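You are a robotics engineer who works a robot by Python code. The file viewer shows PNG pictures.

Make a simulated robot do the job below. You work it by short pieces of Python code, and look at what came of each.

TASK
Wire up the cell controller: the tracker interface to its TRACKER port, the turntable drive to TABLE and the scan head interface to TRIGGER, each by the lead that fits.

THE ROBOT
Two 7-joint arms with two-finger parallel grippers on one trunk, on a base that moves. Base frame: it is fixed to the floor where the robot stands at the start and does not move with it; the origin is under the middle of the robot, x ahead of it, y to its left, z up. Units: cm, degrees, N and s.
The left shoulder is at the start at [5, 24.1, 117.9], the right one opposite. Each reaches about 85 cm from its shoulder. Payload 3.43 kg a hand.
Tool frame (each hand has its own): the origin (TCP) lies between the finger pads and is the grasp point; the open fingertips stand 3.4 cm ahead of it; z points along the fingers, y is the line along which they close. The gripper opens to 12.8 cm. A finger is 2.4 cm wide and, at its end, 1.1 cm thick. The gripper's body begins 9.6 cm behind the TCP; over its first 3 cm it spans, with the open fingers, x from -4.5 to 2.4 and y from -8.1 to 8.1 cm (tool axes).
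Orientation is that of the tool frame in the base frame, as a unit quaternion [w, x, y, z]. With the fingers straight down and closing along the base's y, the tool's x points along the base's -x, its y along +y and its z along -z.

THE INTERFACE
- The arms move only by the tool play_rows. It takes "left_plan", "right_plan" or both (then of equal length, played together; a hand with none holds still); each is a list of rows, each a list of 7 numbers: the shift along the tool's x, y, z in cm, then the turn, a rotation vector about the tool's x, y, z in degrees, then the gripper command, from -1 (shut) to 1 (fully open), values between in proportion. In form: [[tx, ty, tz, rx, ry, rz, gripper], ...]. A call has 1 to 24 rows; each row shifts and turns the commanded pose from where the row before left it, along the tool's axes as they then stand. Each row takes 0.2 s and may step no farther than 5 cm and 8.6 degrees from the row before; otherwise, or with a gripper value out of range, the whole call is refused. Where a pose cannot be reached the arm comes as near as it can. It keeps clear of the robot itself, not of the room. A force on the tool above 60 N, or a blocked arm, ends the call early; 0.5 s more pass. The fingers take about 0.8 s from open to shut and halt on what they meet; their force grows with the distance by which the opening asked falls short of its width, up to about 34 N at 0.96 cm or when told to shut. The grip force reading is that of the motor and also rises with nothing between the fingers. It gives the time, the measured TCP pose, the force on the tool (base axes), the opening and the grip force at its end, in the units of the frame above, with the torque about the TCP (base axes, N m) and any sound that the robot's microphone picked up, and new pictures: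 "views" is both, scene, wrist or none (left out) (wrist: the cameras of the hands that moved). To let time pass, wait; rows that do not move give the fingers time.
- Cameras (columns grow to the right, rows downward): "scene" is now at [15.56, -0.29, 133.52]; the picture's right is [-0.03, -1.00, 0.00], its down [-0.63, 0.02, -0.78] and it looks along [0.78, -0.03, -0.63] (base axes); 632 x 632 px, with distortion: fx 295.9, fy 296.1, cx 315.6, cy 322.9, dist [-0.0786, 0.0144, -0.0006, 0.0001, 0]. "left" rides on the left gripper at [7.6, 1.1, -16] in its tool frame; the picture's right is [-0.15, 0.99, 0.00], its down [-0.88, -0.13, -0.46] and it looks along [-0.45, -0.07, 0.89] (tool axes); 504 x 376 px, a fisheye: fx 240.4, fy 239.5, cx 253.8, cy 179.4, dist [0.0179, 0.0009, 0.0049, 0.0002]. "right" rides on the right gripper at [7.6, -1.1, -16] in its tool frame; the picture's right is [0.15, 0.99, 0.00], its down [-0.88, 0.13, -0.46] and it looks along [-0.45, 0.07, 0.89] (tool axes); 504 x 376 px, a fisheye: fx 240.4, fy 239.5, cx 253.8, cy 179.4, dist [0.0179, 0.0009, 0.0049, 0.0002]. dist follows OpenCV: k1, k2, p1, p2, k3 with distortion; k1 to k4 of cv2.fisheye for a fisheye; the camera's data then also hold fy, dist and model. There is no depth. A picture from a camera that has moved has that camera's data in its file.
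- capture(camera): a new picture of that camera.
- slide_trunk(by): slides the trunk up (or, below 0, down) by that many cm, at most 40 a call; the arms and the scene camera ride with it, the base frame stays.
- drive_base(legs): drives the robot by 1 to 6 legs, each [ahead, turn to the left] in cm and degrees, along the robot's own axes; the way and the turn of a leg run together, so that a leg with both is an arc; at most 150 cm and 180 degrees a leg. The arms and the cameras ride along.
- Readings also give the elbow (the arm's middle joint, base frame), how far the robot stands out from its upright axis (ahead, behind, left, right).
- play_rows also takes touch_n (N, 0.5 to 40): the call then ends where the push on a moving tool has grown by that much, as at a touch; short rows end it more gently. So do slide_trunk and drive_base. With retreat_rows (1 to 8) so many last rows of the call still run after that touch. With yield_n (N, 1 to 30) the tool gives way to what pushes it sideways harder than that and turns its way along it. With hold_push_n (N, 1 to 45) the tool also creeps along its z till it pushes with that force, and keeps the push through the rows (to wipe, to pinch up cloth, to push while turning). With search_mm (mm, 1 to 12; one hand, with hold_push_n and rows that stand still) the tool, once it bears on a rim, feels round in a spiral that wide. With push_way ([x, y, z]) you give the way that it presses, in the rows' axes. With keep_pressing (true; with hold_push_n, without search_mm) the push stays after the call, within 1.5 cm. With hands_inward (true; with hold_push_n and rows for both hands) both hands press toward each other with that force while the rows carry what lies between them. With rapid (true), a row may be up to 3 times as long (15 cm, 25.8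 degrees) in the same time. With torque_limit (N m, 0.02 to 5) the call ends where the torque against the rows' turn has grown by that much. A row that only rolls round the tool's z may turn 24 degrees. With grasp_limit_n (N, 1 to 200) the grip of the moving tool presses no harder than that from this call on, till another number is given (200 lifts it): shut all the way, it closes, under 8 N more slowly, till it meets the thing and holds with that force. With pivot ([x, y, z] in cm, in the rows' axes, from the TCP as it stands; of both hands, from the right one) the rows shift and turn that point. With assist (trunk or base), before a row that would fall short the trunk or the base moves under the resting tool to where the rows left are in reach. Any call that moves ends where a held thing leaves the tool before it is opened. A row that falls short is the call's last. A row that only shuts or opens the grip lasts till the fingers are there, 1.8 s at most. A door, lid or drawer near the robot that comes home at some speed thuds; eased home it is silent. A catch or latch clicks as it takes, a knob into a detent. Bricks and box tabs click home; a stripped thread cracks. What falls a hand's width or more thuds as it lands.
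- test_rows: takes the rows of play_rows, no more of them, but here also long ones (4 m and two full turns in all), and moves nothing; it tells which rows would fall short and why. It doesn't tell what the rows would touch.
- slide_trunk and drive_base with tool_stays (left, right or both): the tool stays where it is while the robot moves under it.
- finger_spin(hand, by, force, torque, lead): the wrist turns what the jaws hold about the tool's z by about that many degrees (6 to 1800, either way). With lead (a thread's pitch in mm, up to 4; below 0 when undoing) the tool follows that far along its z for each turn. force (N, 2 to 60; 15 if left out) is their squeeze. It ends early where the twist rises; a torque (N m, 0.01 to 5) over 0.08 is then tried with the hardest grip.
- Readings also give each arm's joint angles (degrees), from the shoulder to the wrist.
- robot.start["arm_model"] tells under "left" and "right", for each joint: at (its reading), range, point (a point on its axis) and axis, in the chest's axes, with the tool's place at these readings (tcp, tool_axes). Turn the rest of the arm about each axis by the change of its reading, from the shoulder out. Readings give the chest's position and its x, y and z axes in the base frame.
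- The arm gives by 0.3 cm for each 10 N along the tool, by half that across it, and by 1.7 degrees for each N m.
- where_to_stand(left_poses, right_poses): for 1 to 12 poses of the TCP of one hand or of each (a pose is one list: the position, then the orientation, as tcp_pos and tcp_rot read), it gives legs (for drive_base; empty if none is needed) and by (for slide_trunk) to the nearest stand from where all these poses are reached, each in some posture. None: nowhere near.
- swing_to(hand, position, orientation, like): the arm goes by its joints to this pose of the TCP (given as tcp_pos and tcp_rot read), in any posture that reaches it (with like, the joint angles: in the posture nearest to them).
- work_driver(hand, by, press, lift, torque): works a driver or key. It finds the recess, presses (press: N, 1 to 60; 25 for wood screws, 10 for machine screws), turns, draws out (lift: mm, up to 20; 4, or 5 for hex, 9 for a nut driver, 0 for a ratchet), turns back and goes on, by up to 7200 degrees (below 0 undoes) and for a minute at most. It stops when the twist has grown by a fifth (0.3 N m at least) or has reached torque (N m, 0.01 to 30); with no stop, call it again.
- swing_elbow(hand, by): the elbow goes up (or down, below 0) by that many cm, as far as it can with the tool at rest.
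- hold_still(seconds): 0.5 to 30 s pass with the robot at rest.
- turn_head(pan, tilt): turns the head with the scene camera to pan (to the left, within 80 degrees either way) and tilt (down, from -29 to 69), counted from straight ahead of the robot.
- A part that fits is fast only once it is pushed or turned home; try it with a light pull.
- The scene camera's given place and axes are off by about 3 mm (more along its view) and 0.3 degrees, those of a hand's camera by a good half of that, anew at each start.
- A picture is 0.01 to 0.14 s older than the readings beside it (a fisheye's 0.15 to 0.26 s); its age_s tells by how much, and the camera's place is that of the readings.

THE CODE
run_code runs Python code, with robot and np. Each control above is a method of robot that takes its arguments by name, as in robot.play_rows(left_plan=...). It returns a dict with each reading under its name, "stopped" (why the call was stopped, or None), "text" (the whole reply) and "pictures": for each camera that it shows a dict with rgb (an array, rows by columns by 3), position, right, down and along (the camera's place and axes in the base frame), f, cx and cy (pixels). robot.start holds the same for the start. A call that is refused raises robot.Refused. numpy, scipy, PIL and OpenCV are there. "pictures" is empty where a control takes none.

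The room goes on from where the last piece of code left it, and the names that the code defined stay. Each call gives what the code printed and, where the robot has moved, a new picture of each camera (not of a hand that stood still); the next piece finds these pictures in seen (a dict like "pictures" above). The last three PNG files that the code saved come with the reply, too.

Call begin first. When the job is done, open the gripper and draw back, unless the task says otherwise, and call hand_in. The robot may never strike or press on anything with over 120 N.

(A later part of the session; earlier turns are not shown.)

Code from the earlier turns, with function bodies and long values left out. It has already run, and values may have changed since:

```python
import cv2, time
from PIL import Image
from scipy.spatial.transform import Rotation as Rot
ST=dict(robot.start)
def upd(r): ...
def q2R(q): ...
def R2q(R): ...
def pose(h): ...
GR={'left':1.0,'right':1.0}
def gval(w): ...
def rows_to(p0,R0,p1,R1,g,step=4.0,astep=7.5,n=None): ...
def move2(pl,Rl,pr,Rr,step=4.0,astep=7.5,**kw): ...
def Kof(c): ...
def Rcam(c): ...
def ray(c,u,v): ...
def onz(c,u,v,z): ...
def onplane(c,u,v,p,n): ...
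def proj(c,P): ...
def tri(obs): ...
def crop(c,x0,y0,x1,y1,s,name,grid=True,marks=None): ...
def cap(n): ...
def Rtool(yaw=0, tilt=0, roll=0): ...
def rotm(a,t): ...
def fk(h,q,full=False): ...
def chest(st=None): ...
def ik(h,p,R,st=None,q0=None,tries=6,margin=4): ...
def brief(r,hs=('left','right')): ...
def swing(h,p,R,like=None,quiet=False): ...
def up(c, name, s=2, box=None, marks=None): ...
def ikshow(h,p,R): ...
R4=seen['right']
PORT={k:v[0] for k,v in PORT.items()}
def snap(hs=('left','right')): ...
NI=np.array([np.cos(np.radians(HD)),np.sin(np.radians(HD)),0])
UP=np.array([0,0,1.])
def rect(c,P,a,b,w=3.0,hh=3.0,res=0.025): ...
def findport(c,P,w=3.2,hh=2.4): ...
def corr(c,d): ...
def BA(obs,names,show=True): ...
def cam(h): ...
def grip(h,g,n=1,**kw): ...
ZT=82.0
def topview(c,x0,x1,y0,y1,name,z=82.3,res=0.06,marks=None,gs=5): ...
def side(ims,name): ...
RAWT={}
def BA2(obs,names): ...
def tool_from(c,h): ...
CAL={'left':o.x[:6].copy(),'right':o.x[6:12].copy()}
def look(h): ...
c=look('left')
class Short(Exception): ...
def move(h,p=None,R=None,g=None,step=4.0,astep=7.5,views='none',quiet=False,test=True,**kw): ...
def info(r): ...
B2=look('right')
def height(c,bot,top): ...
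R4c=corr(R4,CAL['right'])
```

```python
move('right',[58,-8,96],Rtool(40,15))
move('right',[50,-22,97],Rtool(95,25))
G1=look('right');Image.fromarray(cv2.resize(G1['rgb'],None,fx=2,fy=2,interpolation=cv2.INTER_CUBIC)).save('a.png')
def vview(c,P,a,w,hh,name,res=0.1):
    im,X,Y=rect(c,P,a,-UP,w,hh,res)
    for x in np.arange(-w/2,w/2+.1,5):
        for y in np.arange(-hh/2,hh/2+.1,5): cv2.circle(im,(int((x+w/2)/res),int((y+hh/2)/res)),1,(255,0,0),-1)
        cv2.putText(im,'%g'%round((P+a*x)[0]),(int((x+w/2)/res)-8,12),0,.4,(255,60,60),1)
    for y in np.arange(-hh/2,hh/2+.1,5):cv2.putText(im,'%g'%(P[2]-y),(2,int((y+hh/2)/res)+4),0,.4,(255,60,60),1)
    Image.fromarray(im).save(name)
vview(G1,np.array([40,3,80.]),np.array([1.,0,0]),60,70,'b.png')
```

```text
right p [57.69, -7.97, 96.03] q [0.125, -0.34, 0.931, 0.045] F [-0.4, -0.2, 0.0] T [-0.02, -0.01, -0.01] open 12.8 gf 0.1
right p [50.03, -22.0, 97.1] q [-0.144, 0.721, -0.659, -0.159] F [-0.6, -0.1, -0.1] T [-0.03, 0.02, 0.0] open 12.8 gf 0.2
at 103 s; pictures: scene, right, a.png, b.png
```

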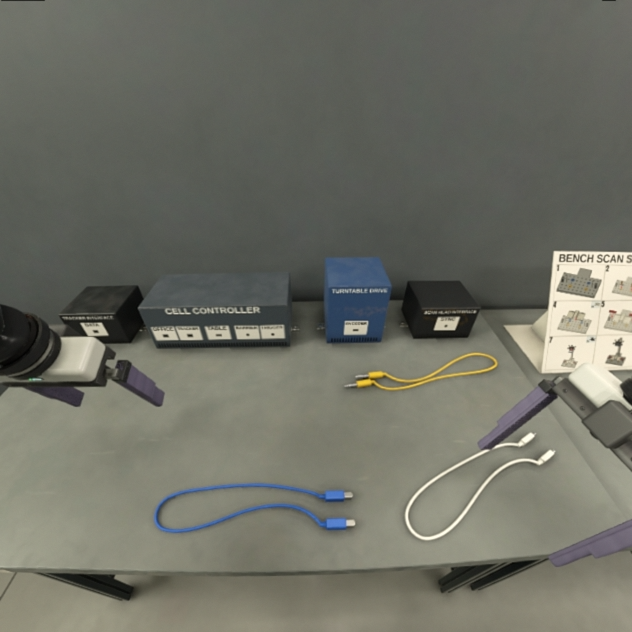

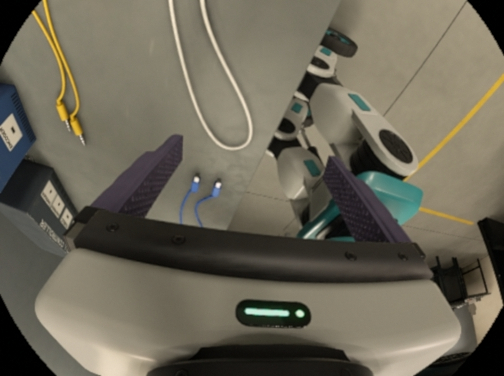

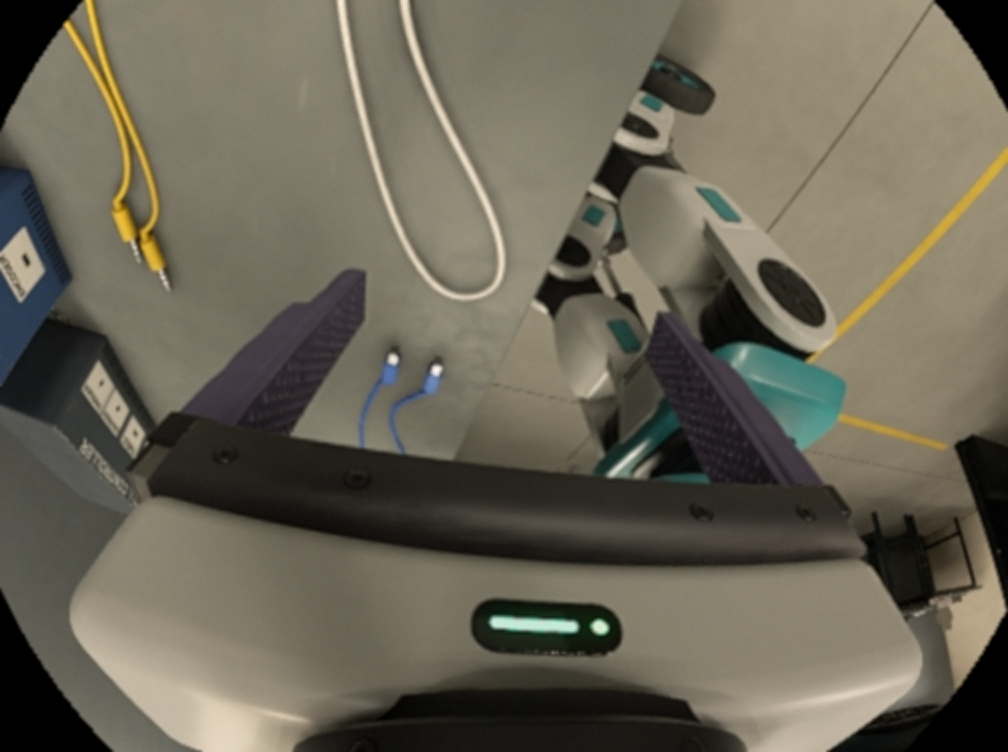

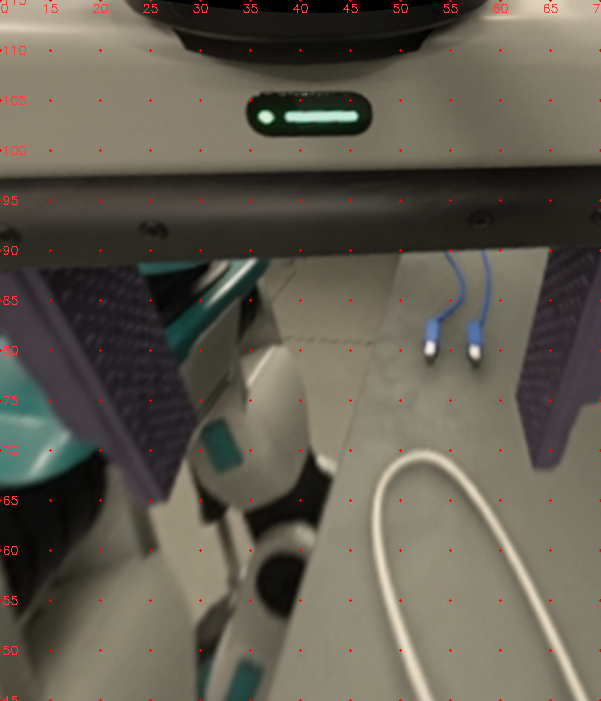

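```python
move('right',[62,-25,100],Rtool(30,20),g=gval(4))
move('left',[64,15,96],Rtool(-50,10),g=gval(2.8))
move('left',[57.1,1.2,89.5],Rtool(-94,0))
c=look('left');B3=c;print(ST['left_joint angles'],ST['left_elbow'])
topview(c,49,62,-4,12,'a.png',z=83.4,res=0.018,gs=1)
```

```text
right p [62.38, -24.8, 99.9] q [0.167, -0.255, 0.951, 0.046] F [0.7, 0.7, 0.3] T [-0.01, 0.02, -0.03] open 8.41 gf 0.2
left p [64.21, 14.86, 96.23] q [0.079, 0.421, 0.903, -0.036] F [0.4, -0.3, 1.1] T [0.01, -0.03, 0.0] open 2.74 gf 0.1
left p [57.2, 1.26, 89.75] q [0.002, 0.732, 0.681, -0.001] F [0.9, -1.0, 0.6] T [-0.03, 0.04, -0.02] open 2.74 gf 0.1
[92.2, 7.0, -101.0, 105.9, 89.0, -78.7, 9.1] [61.9, 30.79, 118.91]
at 110 s; pictures: scene, right, left, a.png
```

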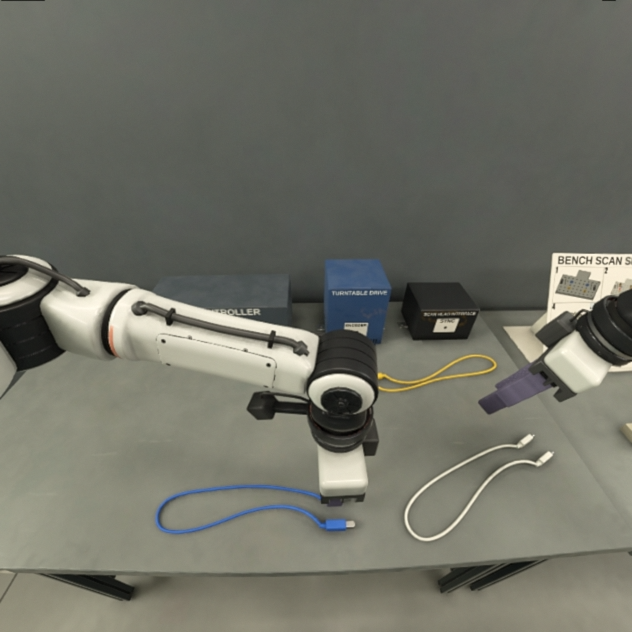

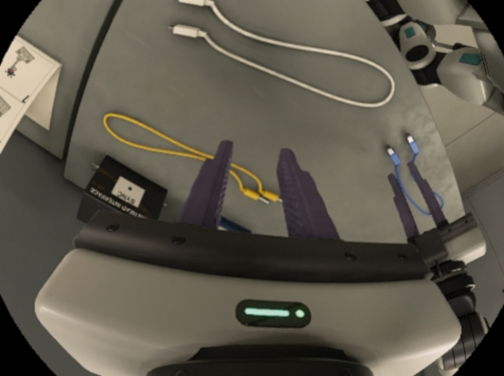

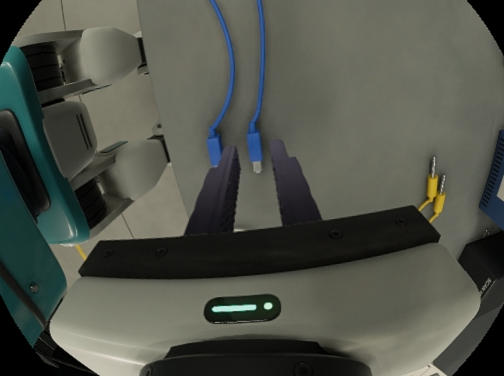

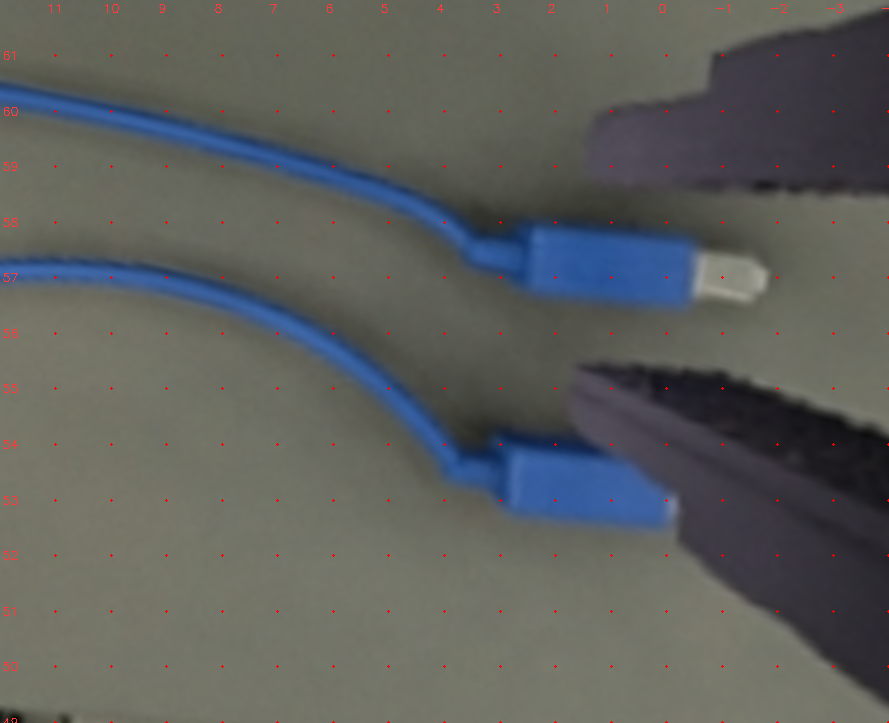

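```python
R=Rtool(-95,0)
move('left',[57.2,1.0,87.2],R,step=1.5)
move('left',[57.2,1.0,85.9],R,step=0.4,touch_n=3)
grip('left',-1,grasp_limit_n=20)
move('left',[57.4,1.2,90],R,step=1.5)
move('left',[67,7,91],Rtool(-65,0),step=2)
move('left',[75,21,91],Rtool(-30,0),step=2)
move('left',[77,41,90],Rtool(0,0),step=2)
```

```text
left p [57.08, 0.95, 87.12] q [-0.004, 0.737, 0.676, 0.0] F [-0.5, 0.4, 0.2] T [-0.02, 0.01, 0.0] open 2.74 gf 0.1
left p [57.23, 0.9, 85.84] q [0.002, 0.736, 0.676, -0.003] F [-0.5, 0.1, 0.2] T [0.02, -0.01, -0.02] open 2.74 gf 0.0
left p [57.23, 0.91, 85.83] q [0.002, 0.736, 0.676, -0.003] F [0.1, 0.1, 0.0] T [0.0, 0.0, 0.04] open 1.22 gf 18.9
left p [57.27, 1.3, 89.89] q [0.0, 0.736, 0.676, 0.001] F [-0.2, 0.0, -0.1] T [-0.03, 0.04, -0.02] open 1.22 gf 19.0
left p [66.99, 6.86, 91.22] q [0.0, 0.54, 0.841, -0.001] F [0.5, 0.1, 0.1] T [0.0, 0.01, 0.04] open 1.22 gf 19.1
left p [75.05, 20.97, 91.08] q [0.001, 0.258, 0.966, 0.002] F [-0.5, -0.1, -0.6] T [-0.03, -0.02, 0.02] open 1.22 gf 19.3
left p [77.09, 41.18, 89.81] q [-0.001, 0.001, 1.0, 0.002] F [-0.5, 0.4, -0.5] T [0.03, -0.01, 0.0] open 1.22 gf 18.7
at 121 s; pictures: scene, left
```

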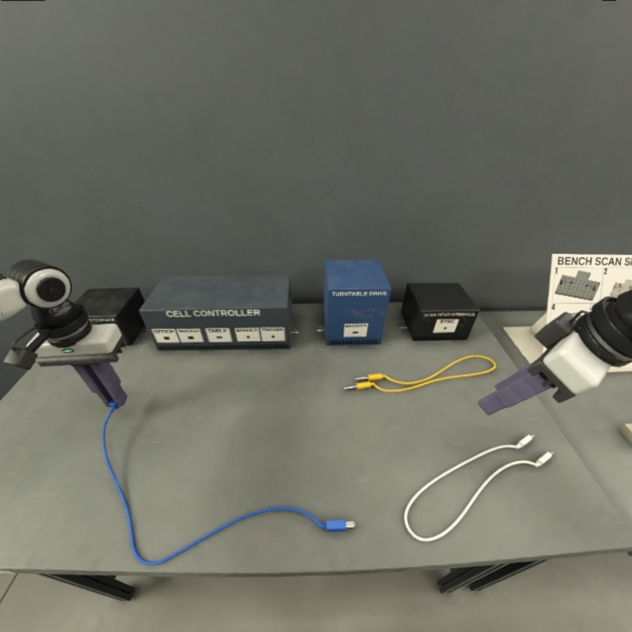

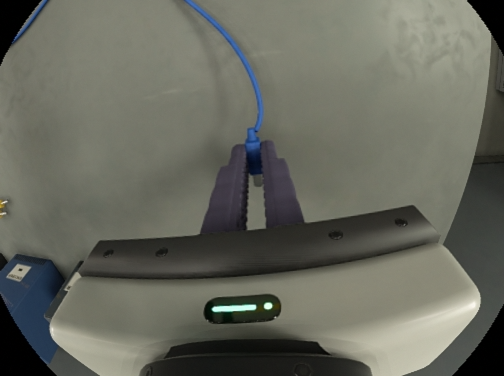

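```python
move('left',[78,25,90],Rtool(-20,0),step=2)
R=Rtool(-40,0)
move('left',[73,12,88],R,step=2)
move('left',[73,12,85.9],R,step=0.4,touch_n=2)
grip('left',gval(3))
move('left',[73,12,92],R,step=2)
move('left',[70,32,98],Rtool(-20,20))
```

```text
left p [77.95, 24.8, 90.11] q [0.004, 0.174, 0.985, -0.002] F [-0.1, -0.4, 0.7] T [0.0, -0.02, -0.01] open 1.22 gf 19.0
left p [72.85, 11.96, 88.0] q [-0.002, 0.339, 0.941, -0.001] F [-0.2, -0.1, -0.7] T [0.0, -0.02, 0.01] open 1.22 gf 18.8
left p [73.17, 12.0, 85.86] q [0.002, 0.344, 0.939, 0.001] F [0.0, 0.3, 0.1] T [0.0, 0.02, 0.02] open 1.22 gf 19.1
left p [73.17, 12.0, 85.85] q [0.002, 0.344, 0.939, 0.001] F [0.3, -0.1, 0.7] T [-0.02, 0.02, 0.02] open 3.01 gf 0.1
left p [72.98, 12.14, 92.08] q [-0.002, 0.344, 0.939, -0.002] F [0.1, 0.3, 0.6] T [0.0, 0.01, -0.02] open 3.01 gf 0.0
left p [69.84, 32.0, 98.34] q [0.173, 0.17, 0.97, -0.03] F [-0.2, -0.3, -0.1] T [0.0, 0.03, -0.01] open 3.01 gf 0.1
at 130 s; pictures: scene, left
```

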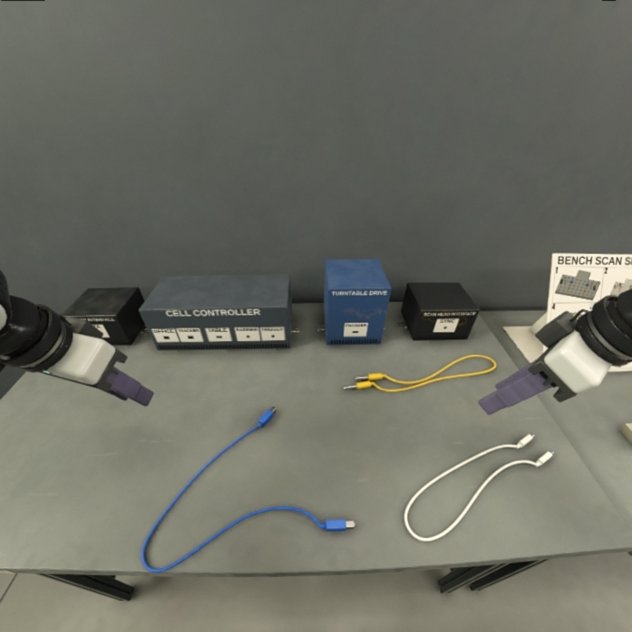

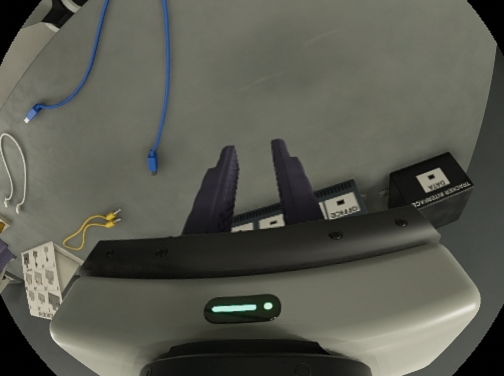

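```python
r=upd(robot.drive_base(legs=[[5,0]],touch_n=10));brief(r);print(r['robot x, y, heading'],r['chest position'])
def axrot(a,deg): return Rot.from_rotvec(np.array(a,float)*np.radians(deg)).as_matrix()
def Ry(d): return Rot.from_euler('y',d,degrees=True).as_matrix()
print(np.allclose(Rtool(10,20),Rtool(10,0)@Ry(-20)))
def hand_poses(P,hd,giver,Pg,tilt=20,back=1.85,zc=2.5,lean=45):
    # P: centre of the body's front face; Pg: that point in the giver's tool frame
    s=1 if giver=='right' else -1
    a=np.array([np.cos(np.radians(hd)),np.sin(np.radians(hd)),0])
    Rg=axrot(a,s*lean)@Rtool(hd,0);pg=np.array(P)-Rg@np.array(Pg)
    Rr=axrot(a,s*(lean-90))@Rtool(hd,tilt);pr=np.array(P)-a*back-Rr@np.array([0,0,zc])
    return pg,Rg,pr,Rr
pg,Rg,pr,Rr=hand_poses([77,14,93],-25,'right',[1.35,0,2.78])
print(pg,Rg[:,2],pr,Rr[:,2])
ikshow('right',pg,Rg);ikshow('left',pr,Rr)
for k in('DATA','TRACKER','TABLE','TRIGGER'):
    R=Rtool(-4.6,20);ikshow('left',PORT[k]-NI*1.85-R@[0,0,2.5],R)
for k in('TRIGGER','ENCODER','SYNC'):
    R=Rtool(-4.6,20);ikshow('right',PORT[k]-NI*1.85-R@[0,0,2.5],R)
```

```text
left p [74.87, 31.6, 98.38] q [0.171, 0.17, 0.97, -0.028] F [-0.2, -0.9, 0.6] T [0.04, 0.02, 0.0] open 3.01 gf 0.0
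right p [67.15, -25.31, 99.82] q [0.168, -0.254, 0.952, 0.044] F [0.7, 0.3, -0.1] T [0.03, 0.01, 0.01] open 3.98 gf 0.0
[28.97, 7.24, -4.1] [28.96, 6.97, 118.27]
True
[77.39 11.65 94.97] [ 0.3   0.64 -0.71] [75.25 16.65 94.66] [ 0.03 -0.75 -0.66]
right 0.0 [ 73.  26. -82. 103.  69. -49.  98.] [ 32.55 -35.96  -8.11]
left 0.0 [ 75.  61. -86. 106. 119. -49.  16.] [21.23 50.29 -4.07]
left 0.0 [ 81.  48. -88.  39.  94. -63. -11.] [26.81 45.98 -3.37]
left 0.0 [ 85.  44. -95.  80.  75. -65.  40.] [28.61 44.15 -2.42]
left 0.0 [ 85.  36. -95.  81.  72. -67.  49.] [31.15 40.66 -2.67]
left 0.0 [ 84.  17. -95.  73.  69. -71.  60.] [35.01 31.48 -3.18]
right 0.0 [ 83. -13. -94.  42.  70. -72.  59.] [ 34.53 -15.24  -3.83]
right 0.0 [ 83.  23. -92.  75.  68. -72.  56.] [ 34.07 -34.43  -3.69]
right 0.0 [ 82.  48. -91.  73.  78. -64.  28.] [ 26.98 -45.86  -3.  ]
at 132 s; pictures: scene, right, left
```

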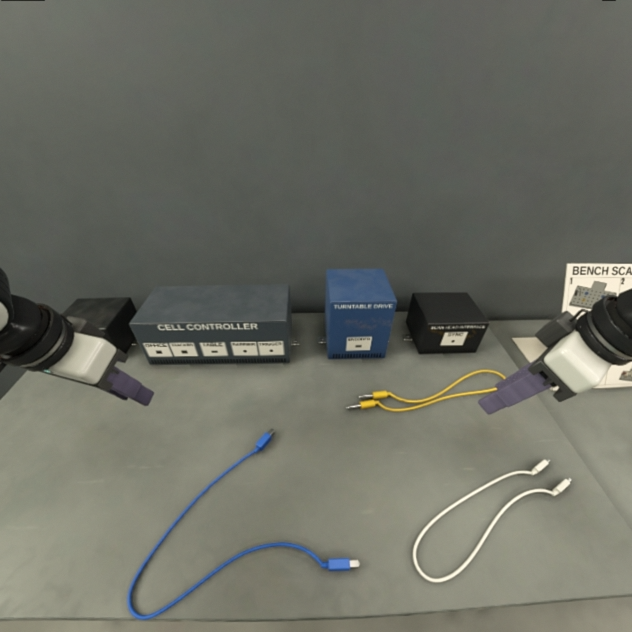

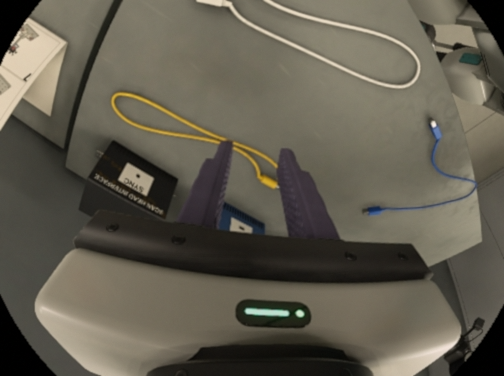

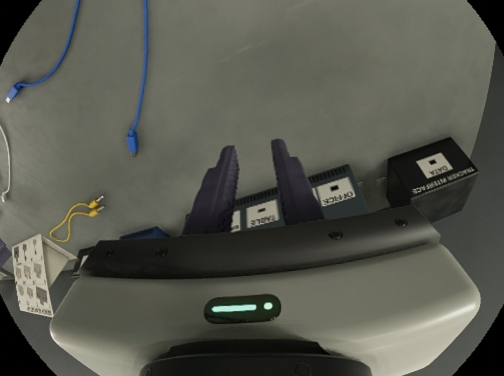

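```python
move('right',[74,-5,98],Rtool(-10,5),g=gval(0.8))
move('right',pg,Rg)
move('left',pr-Rr[:,2]*6,Rr,g=gval(3.0))
move('left',pr-Rr[:,2]*2.5,Rr,step=1.2,touch_n=3)
move('left',pr,Rr,step=0.5,touch_n=3)
print(pr,pg)
```

```text
right p [73.96, -5.08, 98.25] q [0.041, 0.088, 0.995, -0.003] F [0.1, -0.2, -0.7] T [0.01, -0.02, -0.02] open 0.74 gf 0.1
right p [77.46, 11.66, 94.8] q [0.085, 0.197, 0.902, 0.375] F [-0.4, -0.1, -1.6] T [0.0, 0.0, 0.0] open 0.74 gf 0.0
left p [75.14, 21.27, 98.73] q [0.076, 0.13, 0.903, -0.401] F [-0.8, 0.4, -0.7] T [0.07, 0.02, -0.01] open 3.01 gf 0.1
left p [75.17, 18.19, 96.26] q [0.074, 0.134, 0.903, -0.401] F [-0.1, 0.0, 0.4] T [-0.02, -0.02, -0.01] open 3.01 gf 0.0
left p [75.24, 16.74, 94.71] q [0.074, 0.132, 0.902, -0.404] F [-0.8, -0.2, -0.6] T [-0.02, -0.02, -0.01] open 3.01 gf 0.1
[75.25 16.65 94.66] [77.39 11.65 94.97]
at 141 s; pictures: scene, right, left
```

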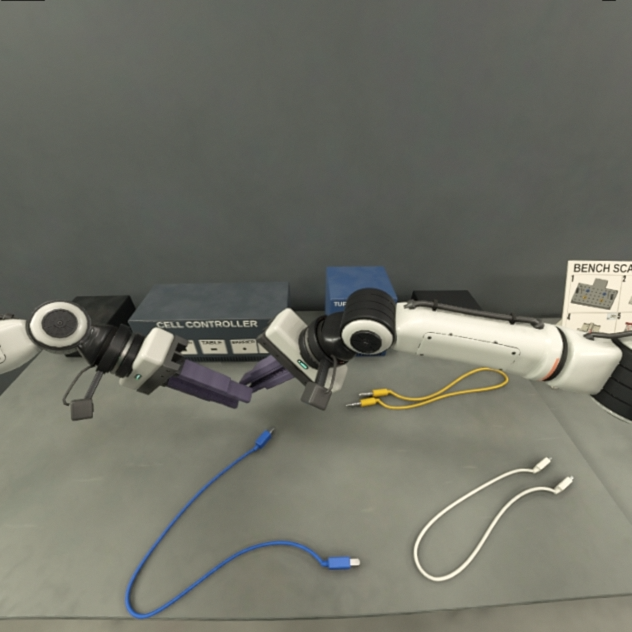

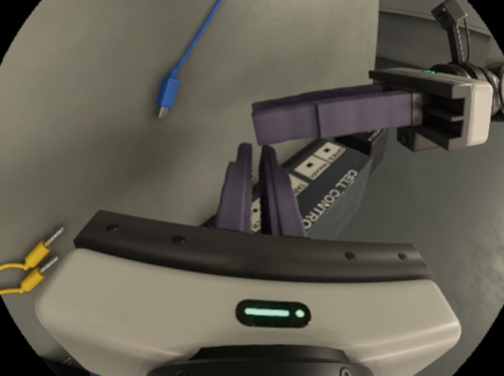

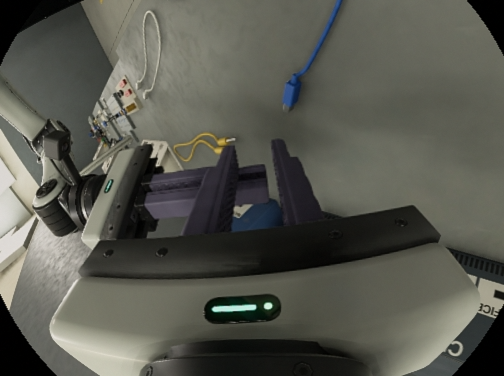

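```python
move('left',pr-Rr[:,2]*7,Rr,step=2,quiet=True)
move('left',[72,36,100],Rtool(-15,20),quiet=True)
move('right',[75,10.5,92],Rtool(-40,0),g=gval(2.8),quiet=True)
move('right',[75,10.5,87.8],Rtool(-40,0),step=2)
def plugview(c,P,hd,name,z,w=9,hh=6,res=0.01):
    # top view centred on P, plug heading to the right; ticks in cm (along, left)
    a=np.array([np.cos(np.radians(hd)),np.sin(np.radians(hd)),0]);l=np.array([-a[1],a[0],0])
    im,X,Y=rect(c,[P[0],P[1],z],a,-l,w,hh,res)
    for x in np.arange(-int(w/2),w/2,.5):
        for y in np.arange(-int(hh/2),hh/2,.5): cv2.circle(im,(int((x+w/2)/res),int((y+hh/2)/res)),2 if x%1==0 and y%1==0 else 1,(255,0,0),-1)
        if x%1==0:cv2.putText(im,'%g'%x,(int((x+w/2)/res)-4,14),0,.45,(255,60,60),1)
    for y in np.arange(-int(hh/2),hh/2,1):cv2.putText(im,'%g'%(-y),(2,int((y+hh/2)/res)+4),0,.45,(255,60,60),1)
    Image.fromarray(im).save(name)
    return lambda u,v: np.array([P[0],P[1],z])+a*(u*res-w/2)-l*(v*res-hh/2)
c=look('right');f=plugview(c,[73.1,12],-40,'a.png',83.42)
```

```text
right p [75.04, 10.42, 87.85] q [0.0, 0.342, 0.94, -0.001] F [-0.5, -0.6, 0.1] T [0.0, -0.01, 0.0] open 2.86 gf 0.2
at 148 s; pictures: scene, right, left, a.png
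```

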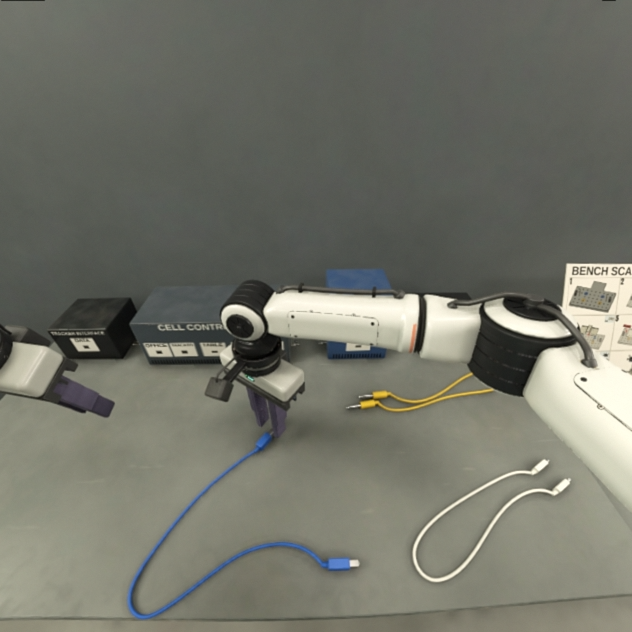

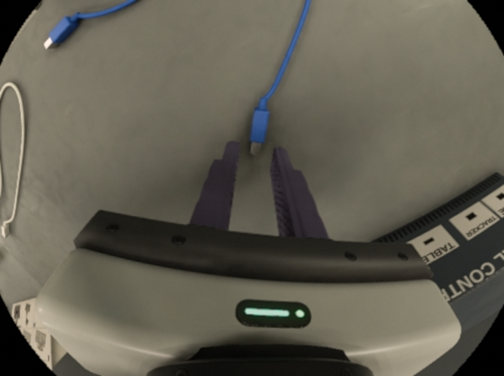

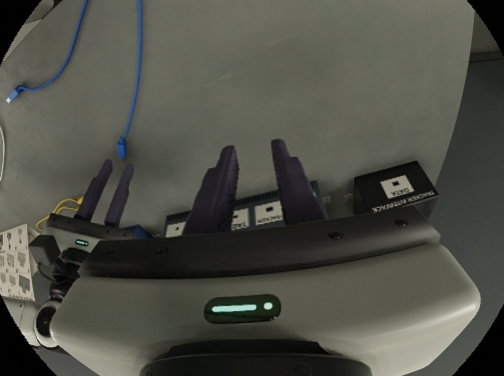

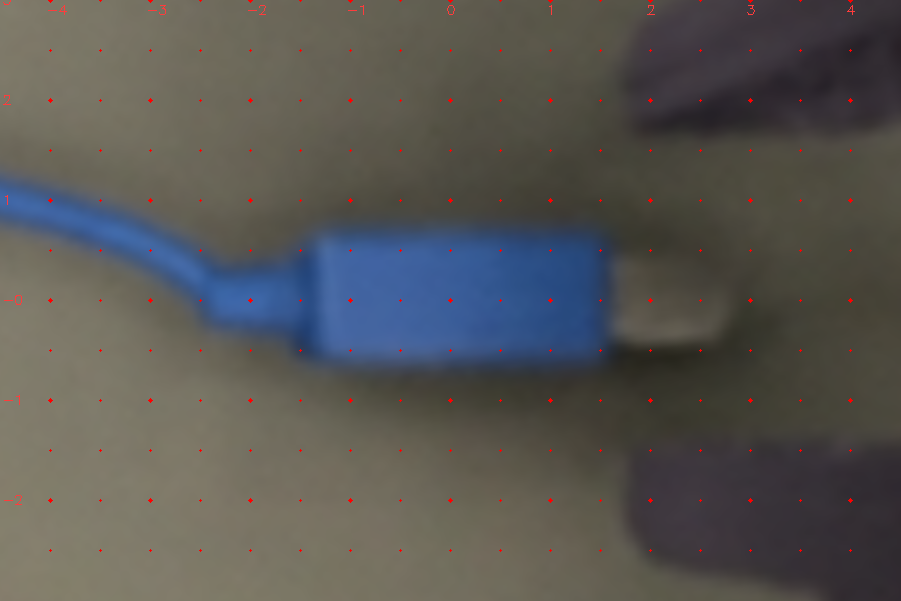

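```python
def hv(hd): return np.array([np.cos(np.radians(hd)),np.sin(np.radians(hd)),0])
Pf=f(610,298);hd=-40;R=Rtool(hd,0)
t=Pf+hv(hd)*1.38;t[2]=86.3
move('right',t,R,step=1,touch_n=3);t[2]=85.58
move('right',t,R,step=0.3,touch_n=3)
def toolcam(h,rgb):
    c=corr(RAWT[h],CAL[h]);c['rgb']=rgb;return c
def toolview(h,rgb,z,name,x0=0,w=9,hh=5,res=0.01,tilt=0):
    # view of the plane through tool point (x0,0,z); plug heading (tool -x, pitched by tilt) to the right
    c=toolcam(h,rgb);a=Ry(tilt)@np.array([-1.,0,0]);l=np.array([0,1.,0])
    im,X,Y=rect(c,[x0,0,z],a,-l,w,hh,res)
    for x in np.arange(-int(w/2),w/2,.5):
        for y in np.arange(-int(hh/2),hh/2,.5): cv2.circle(im,(int((x+w/2)/res),int((y+hh/2)/res)),2 if x%1==0 and y%1==0 else 1,(255,0,0),-1)
        if x%1==0:cv2.putText(im,'%g'%x,(int((x+w/2)/res)-4,14),0,.45,(255,60,60),1)
    for y in np.arange(-int(hh/2),hh/2,1):cv2.putText(im,'%g'%(-y),(2,int((y+hh/2)/res)+4),0,.45,(255,60,60),1)
    Image.fromarray(im).save(name)
c=look('right');toolview('right',c['rgb'],pose('right')[0][2]-83.42,'a.png')
```

```text
right p [75.45, 10.08, 86.38] q [-0.004, 0.342, 0.94, -0.003] F [-0.7, 0.7, -0.2] T [0.02, -0.03, 0.02] open 2.86 gf 0.1
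right p [75.3, 10.21, 85.55] q [0.001, 0.342, 0.94, -0.001] F [0.2, 0.7, -0.2] T [-0.01, -0.04, 0.0] open 2.86 gf 0.0
at 150 s; pictures: scene, right, a.png
```

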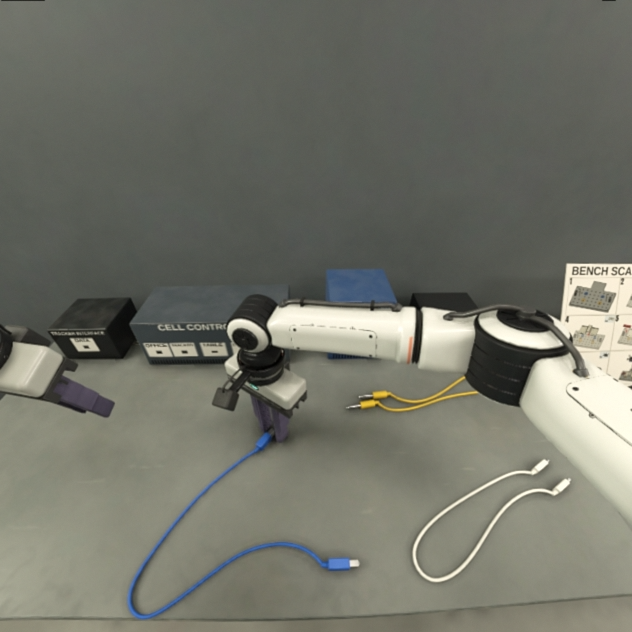

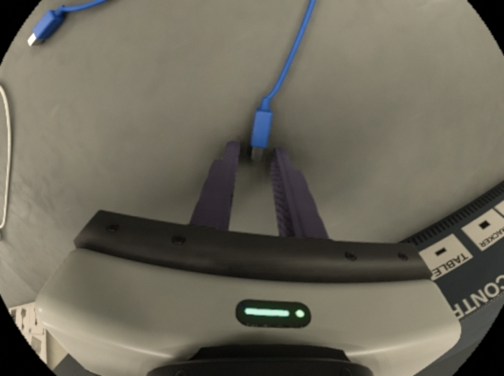

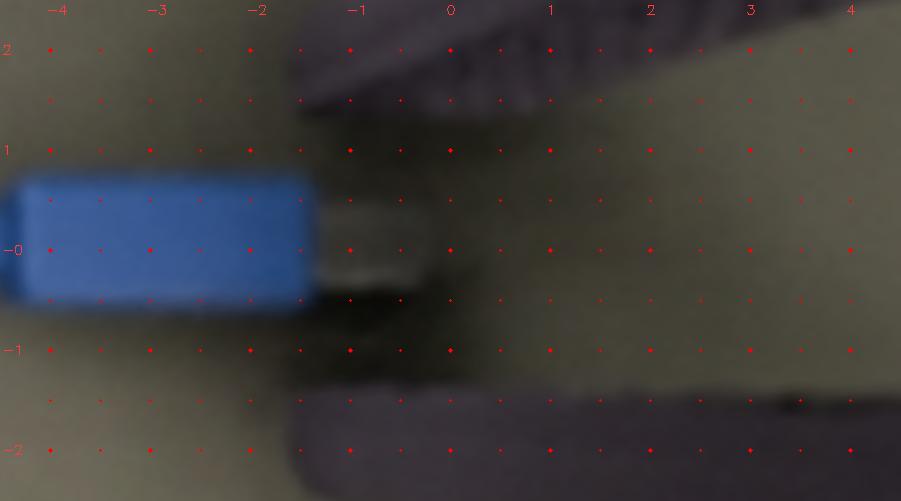

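```python
zg=pose('right')[0][2]
r=grip('right',-1,grasp_limit_n=25)
if 0.6<r['right_opening']<0.95:
    p,R=pose('right');move('right',p+[0,0,4],R,step=1.5)
    Pg=[1.35,0,zg-82.72];print(Pg)
    pg,Rg,pr,Rr=hand_poses([79,15,93],-25,'right',Pg)
    move('right',pg,Rg,step=2,astep=5)
    move('left',pr-Rr[:,2]*6,Rr,g=gval(3.2))
    cr=look('right');cl=cam('left')
    toolview('right',cr['rgb'],Pg[2]-0.7,'a.png');up(cl,'b.png',8,(200,110,310,200))
```

```text
right p [75.3, 10.21, 85.54] q [0.001, 0.342, 0.94, -0.001] F [-0.4, -0.1, -0.8] T [0.01, 0.01, -0.03] open 0.68 gf 24.6
right p [75.33, 10.17, 89.44] q [0.001, 0.342, 0.94, 0.0] F [1.0, 0.6, -1.0] T [0.0, 0.02, 0.0] open 0.68 gf 24.7
[1.35, 0, np.float64(2.8200000000000074)]
right p [79.37, 12.62, 95.05] q [0.083, 0.201, 0.901, 0.376] F [0.0, -0.2, 0.9] T [0.0, 0.0, 0.01] open 0.68 gf 24.4
left p [76.94, 22.29, 98.73] q [0.075, 0.137, 0.902, -0.403] F [-0.1, -0.6, -0.2] T [0.01, -0.03, 0.03] open 3.19 gf 0.1
at 157 s; pictures: scene, right, left, a.png, b.png
```

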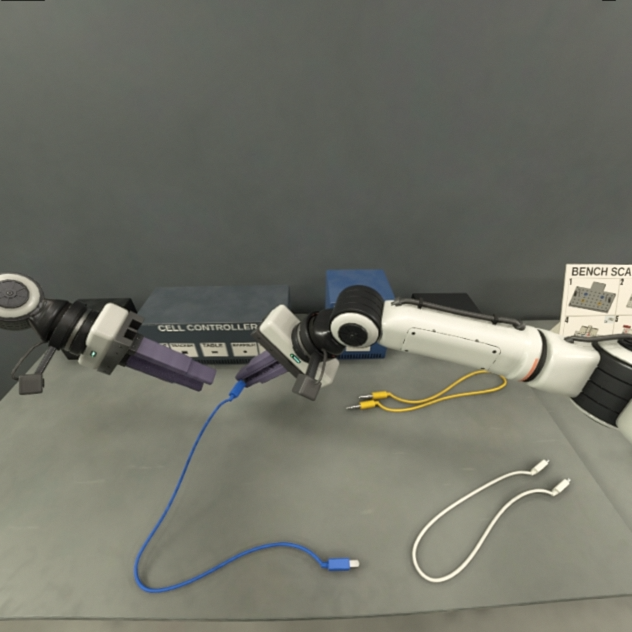

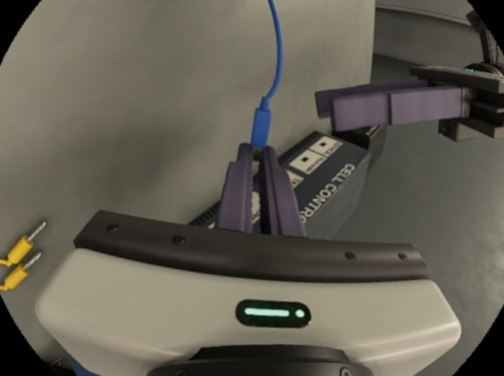

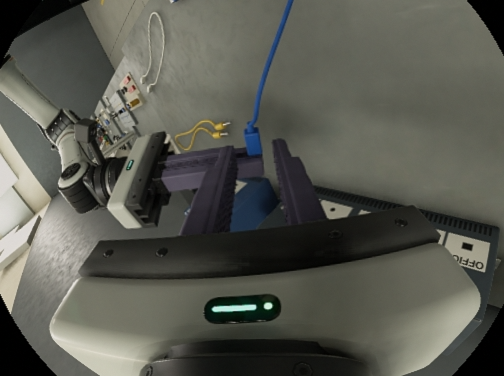

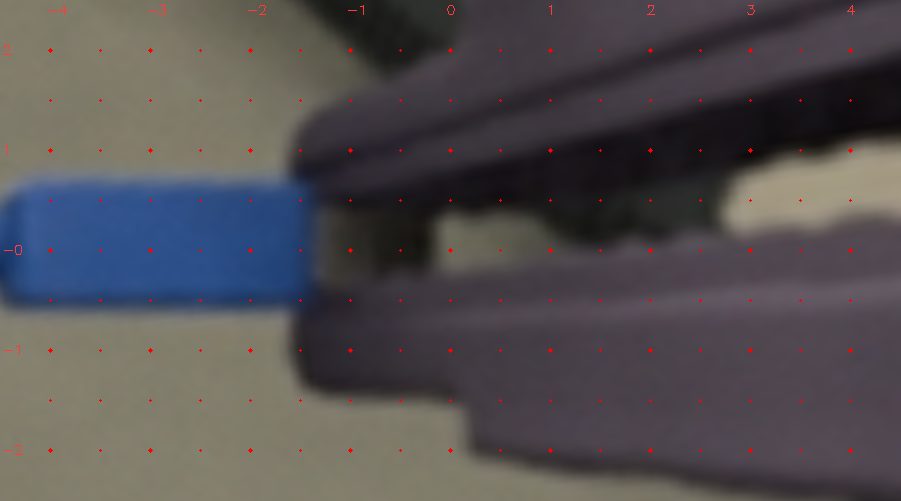

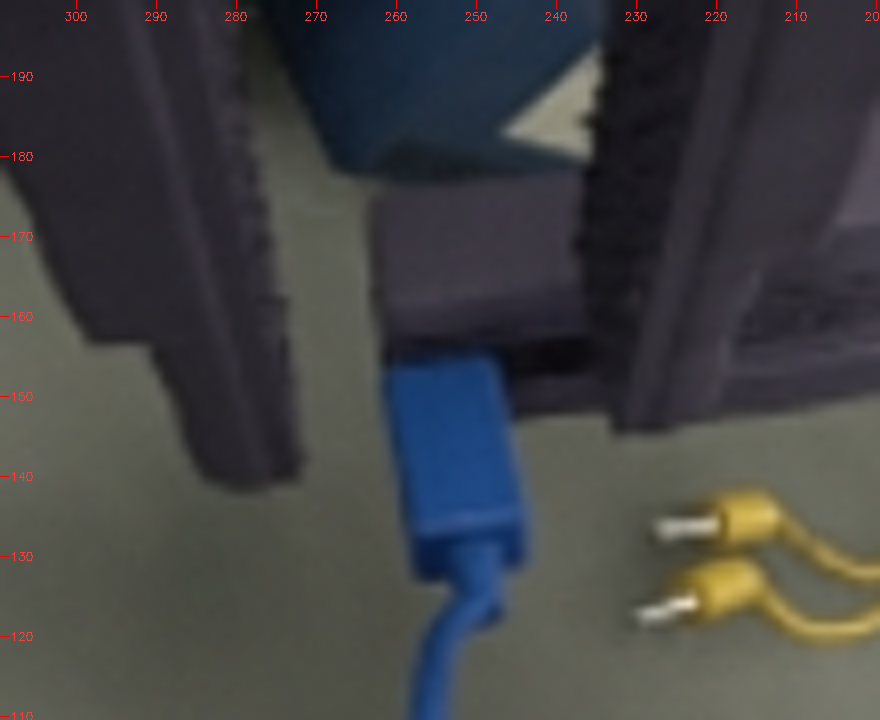

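```python
DIM={'blue':dict(L=3.0,W=1.45,T=1.25,tl=1.35,tw=1.17,tt=0.8),'white':dict(L=3.0,W=1.45,T=0.9,tl=0.9,tw=1.2,tt=0.45),'yellow':dict(L=3.0,W=1.4,T=1.4,tl=2.5,tw=0.6,tt=0.6)}
def boxedges(P,a,w,t,x0,x1,W,T):
    V=[P+a*x+w*sw*W/2+t*st*T/2 for x in(x0,x1) for sw in(-1,1) for st in(-1,1)]
    return [(V[i],V[j]) for i in range(8) for j in range(i) if bin(i^j).count('1')==1]
def plugedges(col,P,a,w):
    d=DIM[col];t=np.cross(a,w)
    return boxedges(P,a,w,t,-d['L'],0,d['W'],d['T'])+boxedges(P,a,w,t,0,d['tl'],d['tw'],d['tt'])
def overlay(c,edges,name,ctr=None,half=(42,42),s=10,flip=True,edges2=None):
    if ctr is None: ctr=proj(c,np.mean([e[0] for e in edges],0))[0]
    x0,y0=int(ctr[0]-half[0]),int(ctr[1]-half[1]);x0=max(x0,0);y0=max(y0,0);x1,y1=x0+2*half[0],y0+2*half[1]
    im=cv2.resize(c['rgb'][y0:y1,x0:x1],None,fx=s,fy=s,interpolation=cv2.INTER_CUBIC)
    im=(255*(im/255.)**0.7).astype(np.uint8)
    for E,col in((edges,(255,0,255)),(edges2 or [],(0,255,0))):
        for A,B in E:
            uv=(proj(c,[A,B])-[x0,y0]+.5)*s;cv2.line(im,tuple(map(int,uv[0])),tuple(map(int,uv[1])),col,1,cv2.LINE_AA)
    if flip: im=im[::-1,::-1]
    if name: Image.fromarray(np.ascontiguousarray(im)).save(name)
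    return np.ascontiguousarray(im)
def two(ims,name):
    H=max(i.shape[0] for i in ims);Image.fromarray(np.hstack([np.pad(i,((0,H-i.shape[0]),(0,6),(0,0))) for i in ims])).save(name)
move('left',pr-Rr[:,2]*2.5,Rr,step=1.2,touch_n=3)
move('left',pr,Rr,step=0.5,touch_n=3)
cr=look('right');cl=cam('left')
p,R=pose('right');P=p+R@Pg;E=plugedges('blue',P,-R[:,0],R[:,2])
pl,Rl=pose('left');print('plug front in left tool',Rl.T@(P-pl),Rl.T@(-R[:,0]))
two([overlay(cl,E,None,s=8),overlay(cr,E,None,s=8)],'a.png')
```

```text
left p [77.4, 19.31, 96.24] q [0.078, 0.133, 0.903, -0.402] F [-0.1, -1.0, 0.3] T [-0.03, 0.02, 0.0] open 3.19 gf 0.1
left p [77.09, 17.71, 94.62] q [0.074, 0.129, 0.903, -0.403] F [-0.2, -0.6, -0.4] T [0.02, -0.01, 0.02] open 3.19 gf 0.0
plug front in left tool [-1.94 -0.    3.08] [-0.94 -0.01  0.35]
at 161 s; pictures: scene, left, a.png
```

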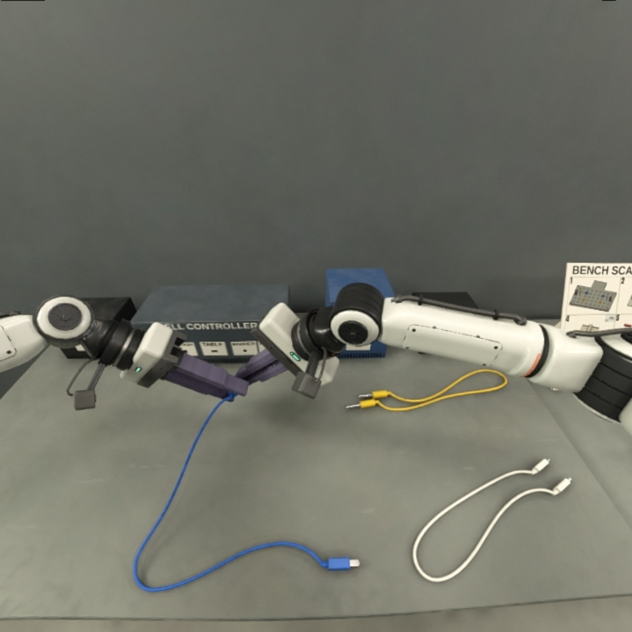

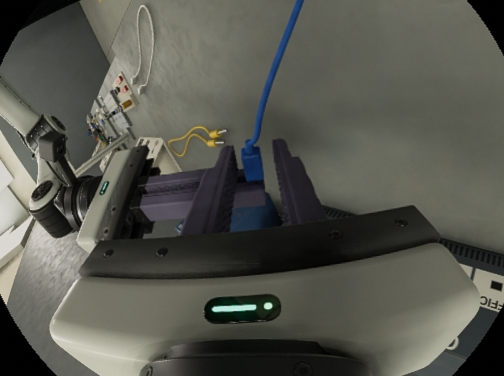

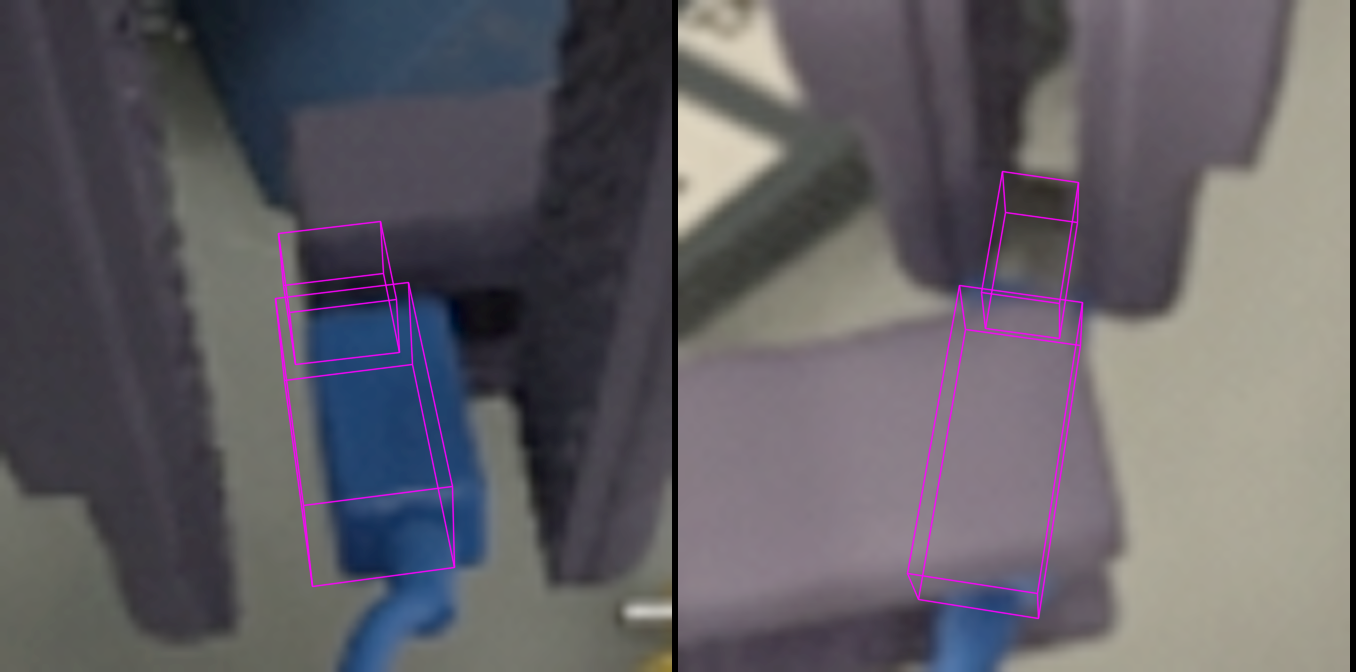

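```python
def toolplug(tilt=20,back=1.85,zc=2.5,y=0):
    a=Ry(tilt)@np.array([-1.,0,0]);return np.array([0,y,zc])+a*back,a,np.array([0,1.,0])
def colmask(rgb,col):
    f=rgb.astype(float);r,g,b=f[...,0],f[...,1],f[...,2]
    if col=='blue': return np.clip((b-r-8)/(b+r+10)/0.3,0,1)
    if col=='yellow': return np.clip((r-b)/(r+b+10)/0.5-0.3,0,1)
print(toolplug())
tc=toolcam('left',cl['rgb'])
two([overlay(tc,plugedges('blue',*toolplug(back=2.0,y=y)),None,ctr=(253,165),s=8) for y in(0,-0.2)],'a.png')
```

```text
(array([-1.74,  0.  ,  3.13]), array([-0.94,  0.  ,  0.34]), array([0., 1., 0.]))
at 161 s; pictures: a.png
```

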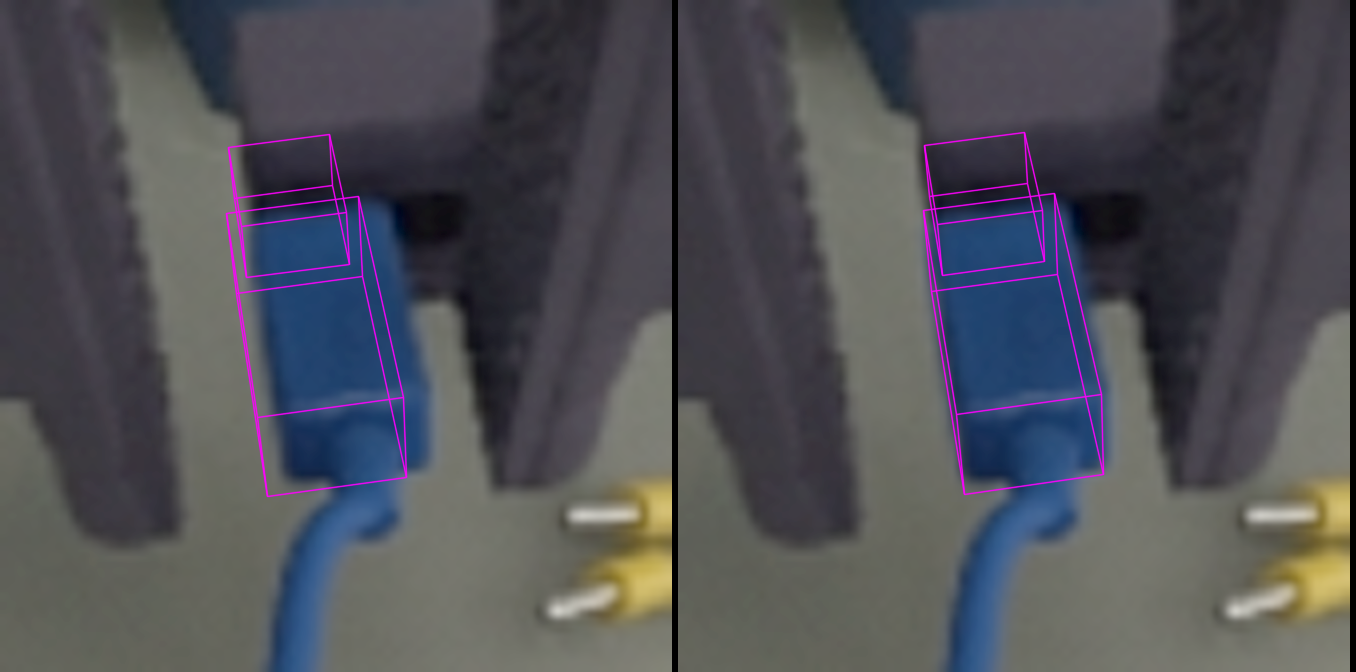

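```python
def rel(h,d=(0,0,0),rv=(0,0,0),n=1,quiet=False,**kw):
    row=[*[float(x)/n for x in d],*[float(x)/n for x in rv],float(GR[h])]
    r=upd(robot.play_rows(**{h+'_plan':[row]*n},**kw))
    if not quiet or r['stopped']:brief(r,(h,))
    return r
rel('left',[0,-0.27,0])
r=grip('left',-1,grasp_limit_n=200);brief(r,('right',))
if 1.2<r['left_opening']<1.7:
    grip('right',gval(2.2))
    pr_,Rr_=pose('right');rel('right',[-1.8,0,0],n=2)
    cr=look('right');cl=cam('left');pl,Rl=pose('left')
    P,a,w=toolplug(back=2.0)
    two([overlay(toolcam('left',cl['rgb']),plugedges('blue',P,a,w),None,ctr=(253,165),s=8),overlay(cr,plugedges('blue',pl+Rl@P,Rl@a,Rl@w),None,s=8)],'a.png')
```

```text
left p [77.11, 17.58, 94.86] q [0.074, 0.129, 0.903, -0.402] F [1.1, -0.3, -0.7] T [0.03, -0.03, 0.01] open 3.19 gf 0.1
left p [77.11, 17.56, 94.87] q [0.074, 0.129, 0.903, -0.403] F [-1.0, -0.3, -0.2] T [0.05, 0.0, -0.02] open 1.48 gf 33.7
right p [79.4, 12.66, 95.03] q [0.083, 0.202, 0.901, 0.376] F [-0.3, -0.1, 0.1] T [-0.02, 0.02, -0.01] open 0.68 gf 24.1
right p [79.4, 12.67, 95.03] q [0.083, 0.202, 0.901, 0.376] F [-0.2, 0.5, 0.3] T [0.02, 0.02, -0.01] open 2.21 gf 0.0
right p [80.96, 11.82, 95.14] q [0.083, 0.202, 0.901, 0.376] F [0.7, -0.4, 0.1] T [0.04, -0.01, 0.02] open 2.21 gf 0.1
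at 165 s; pictures: scene, right, left, a.png
```

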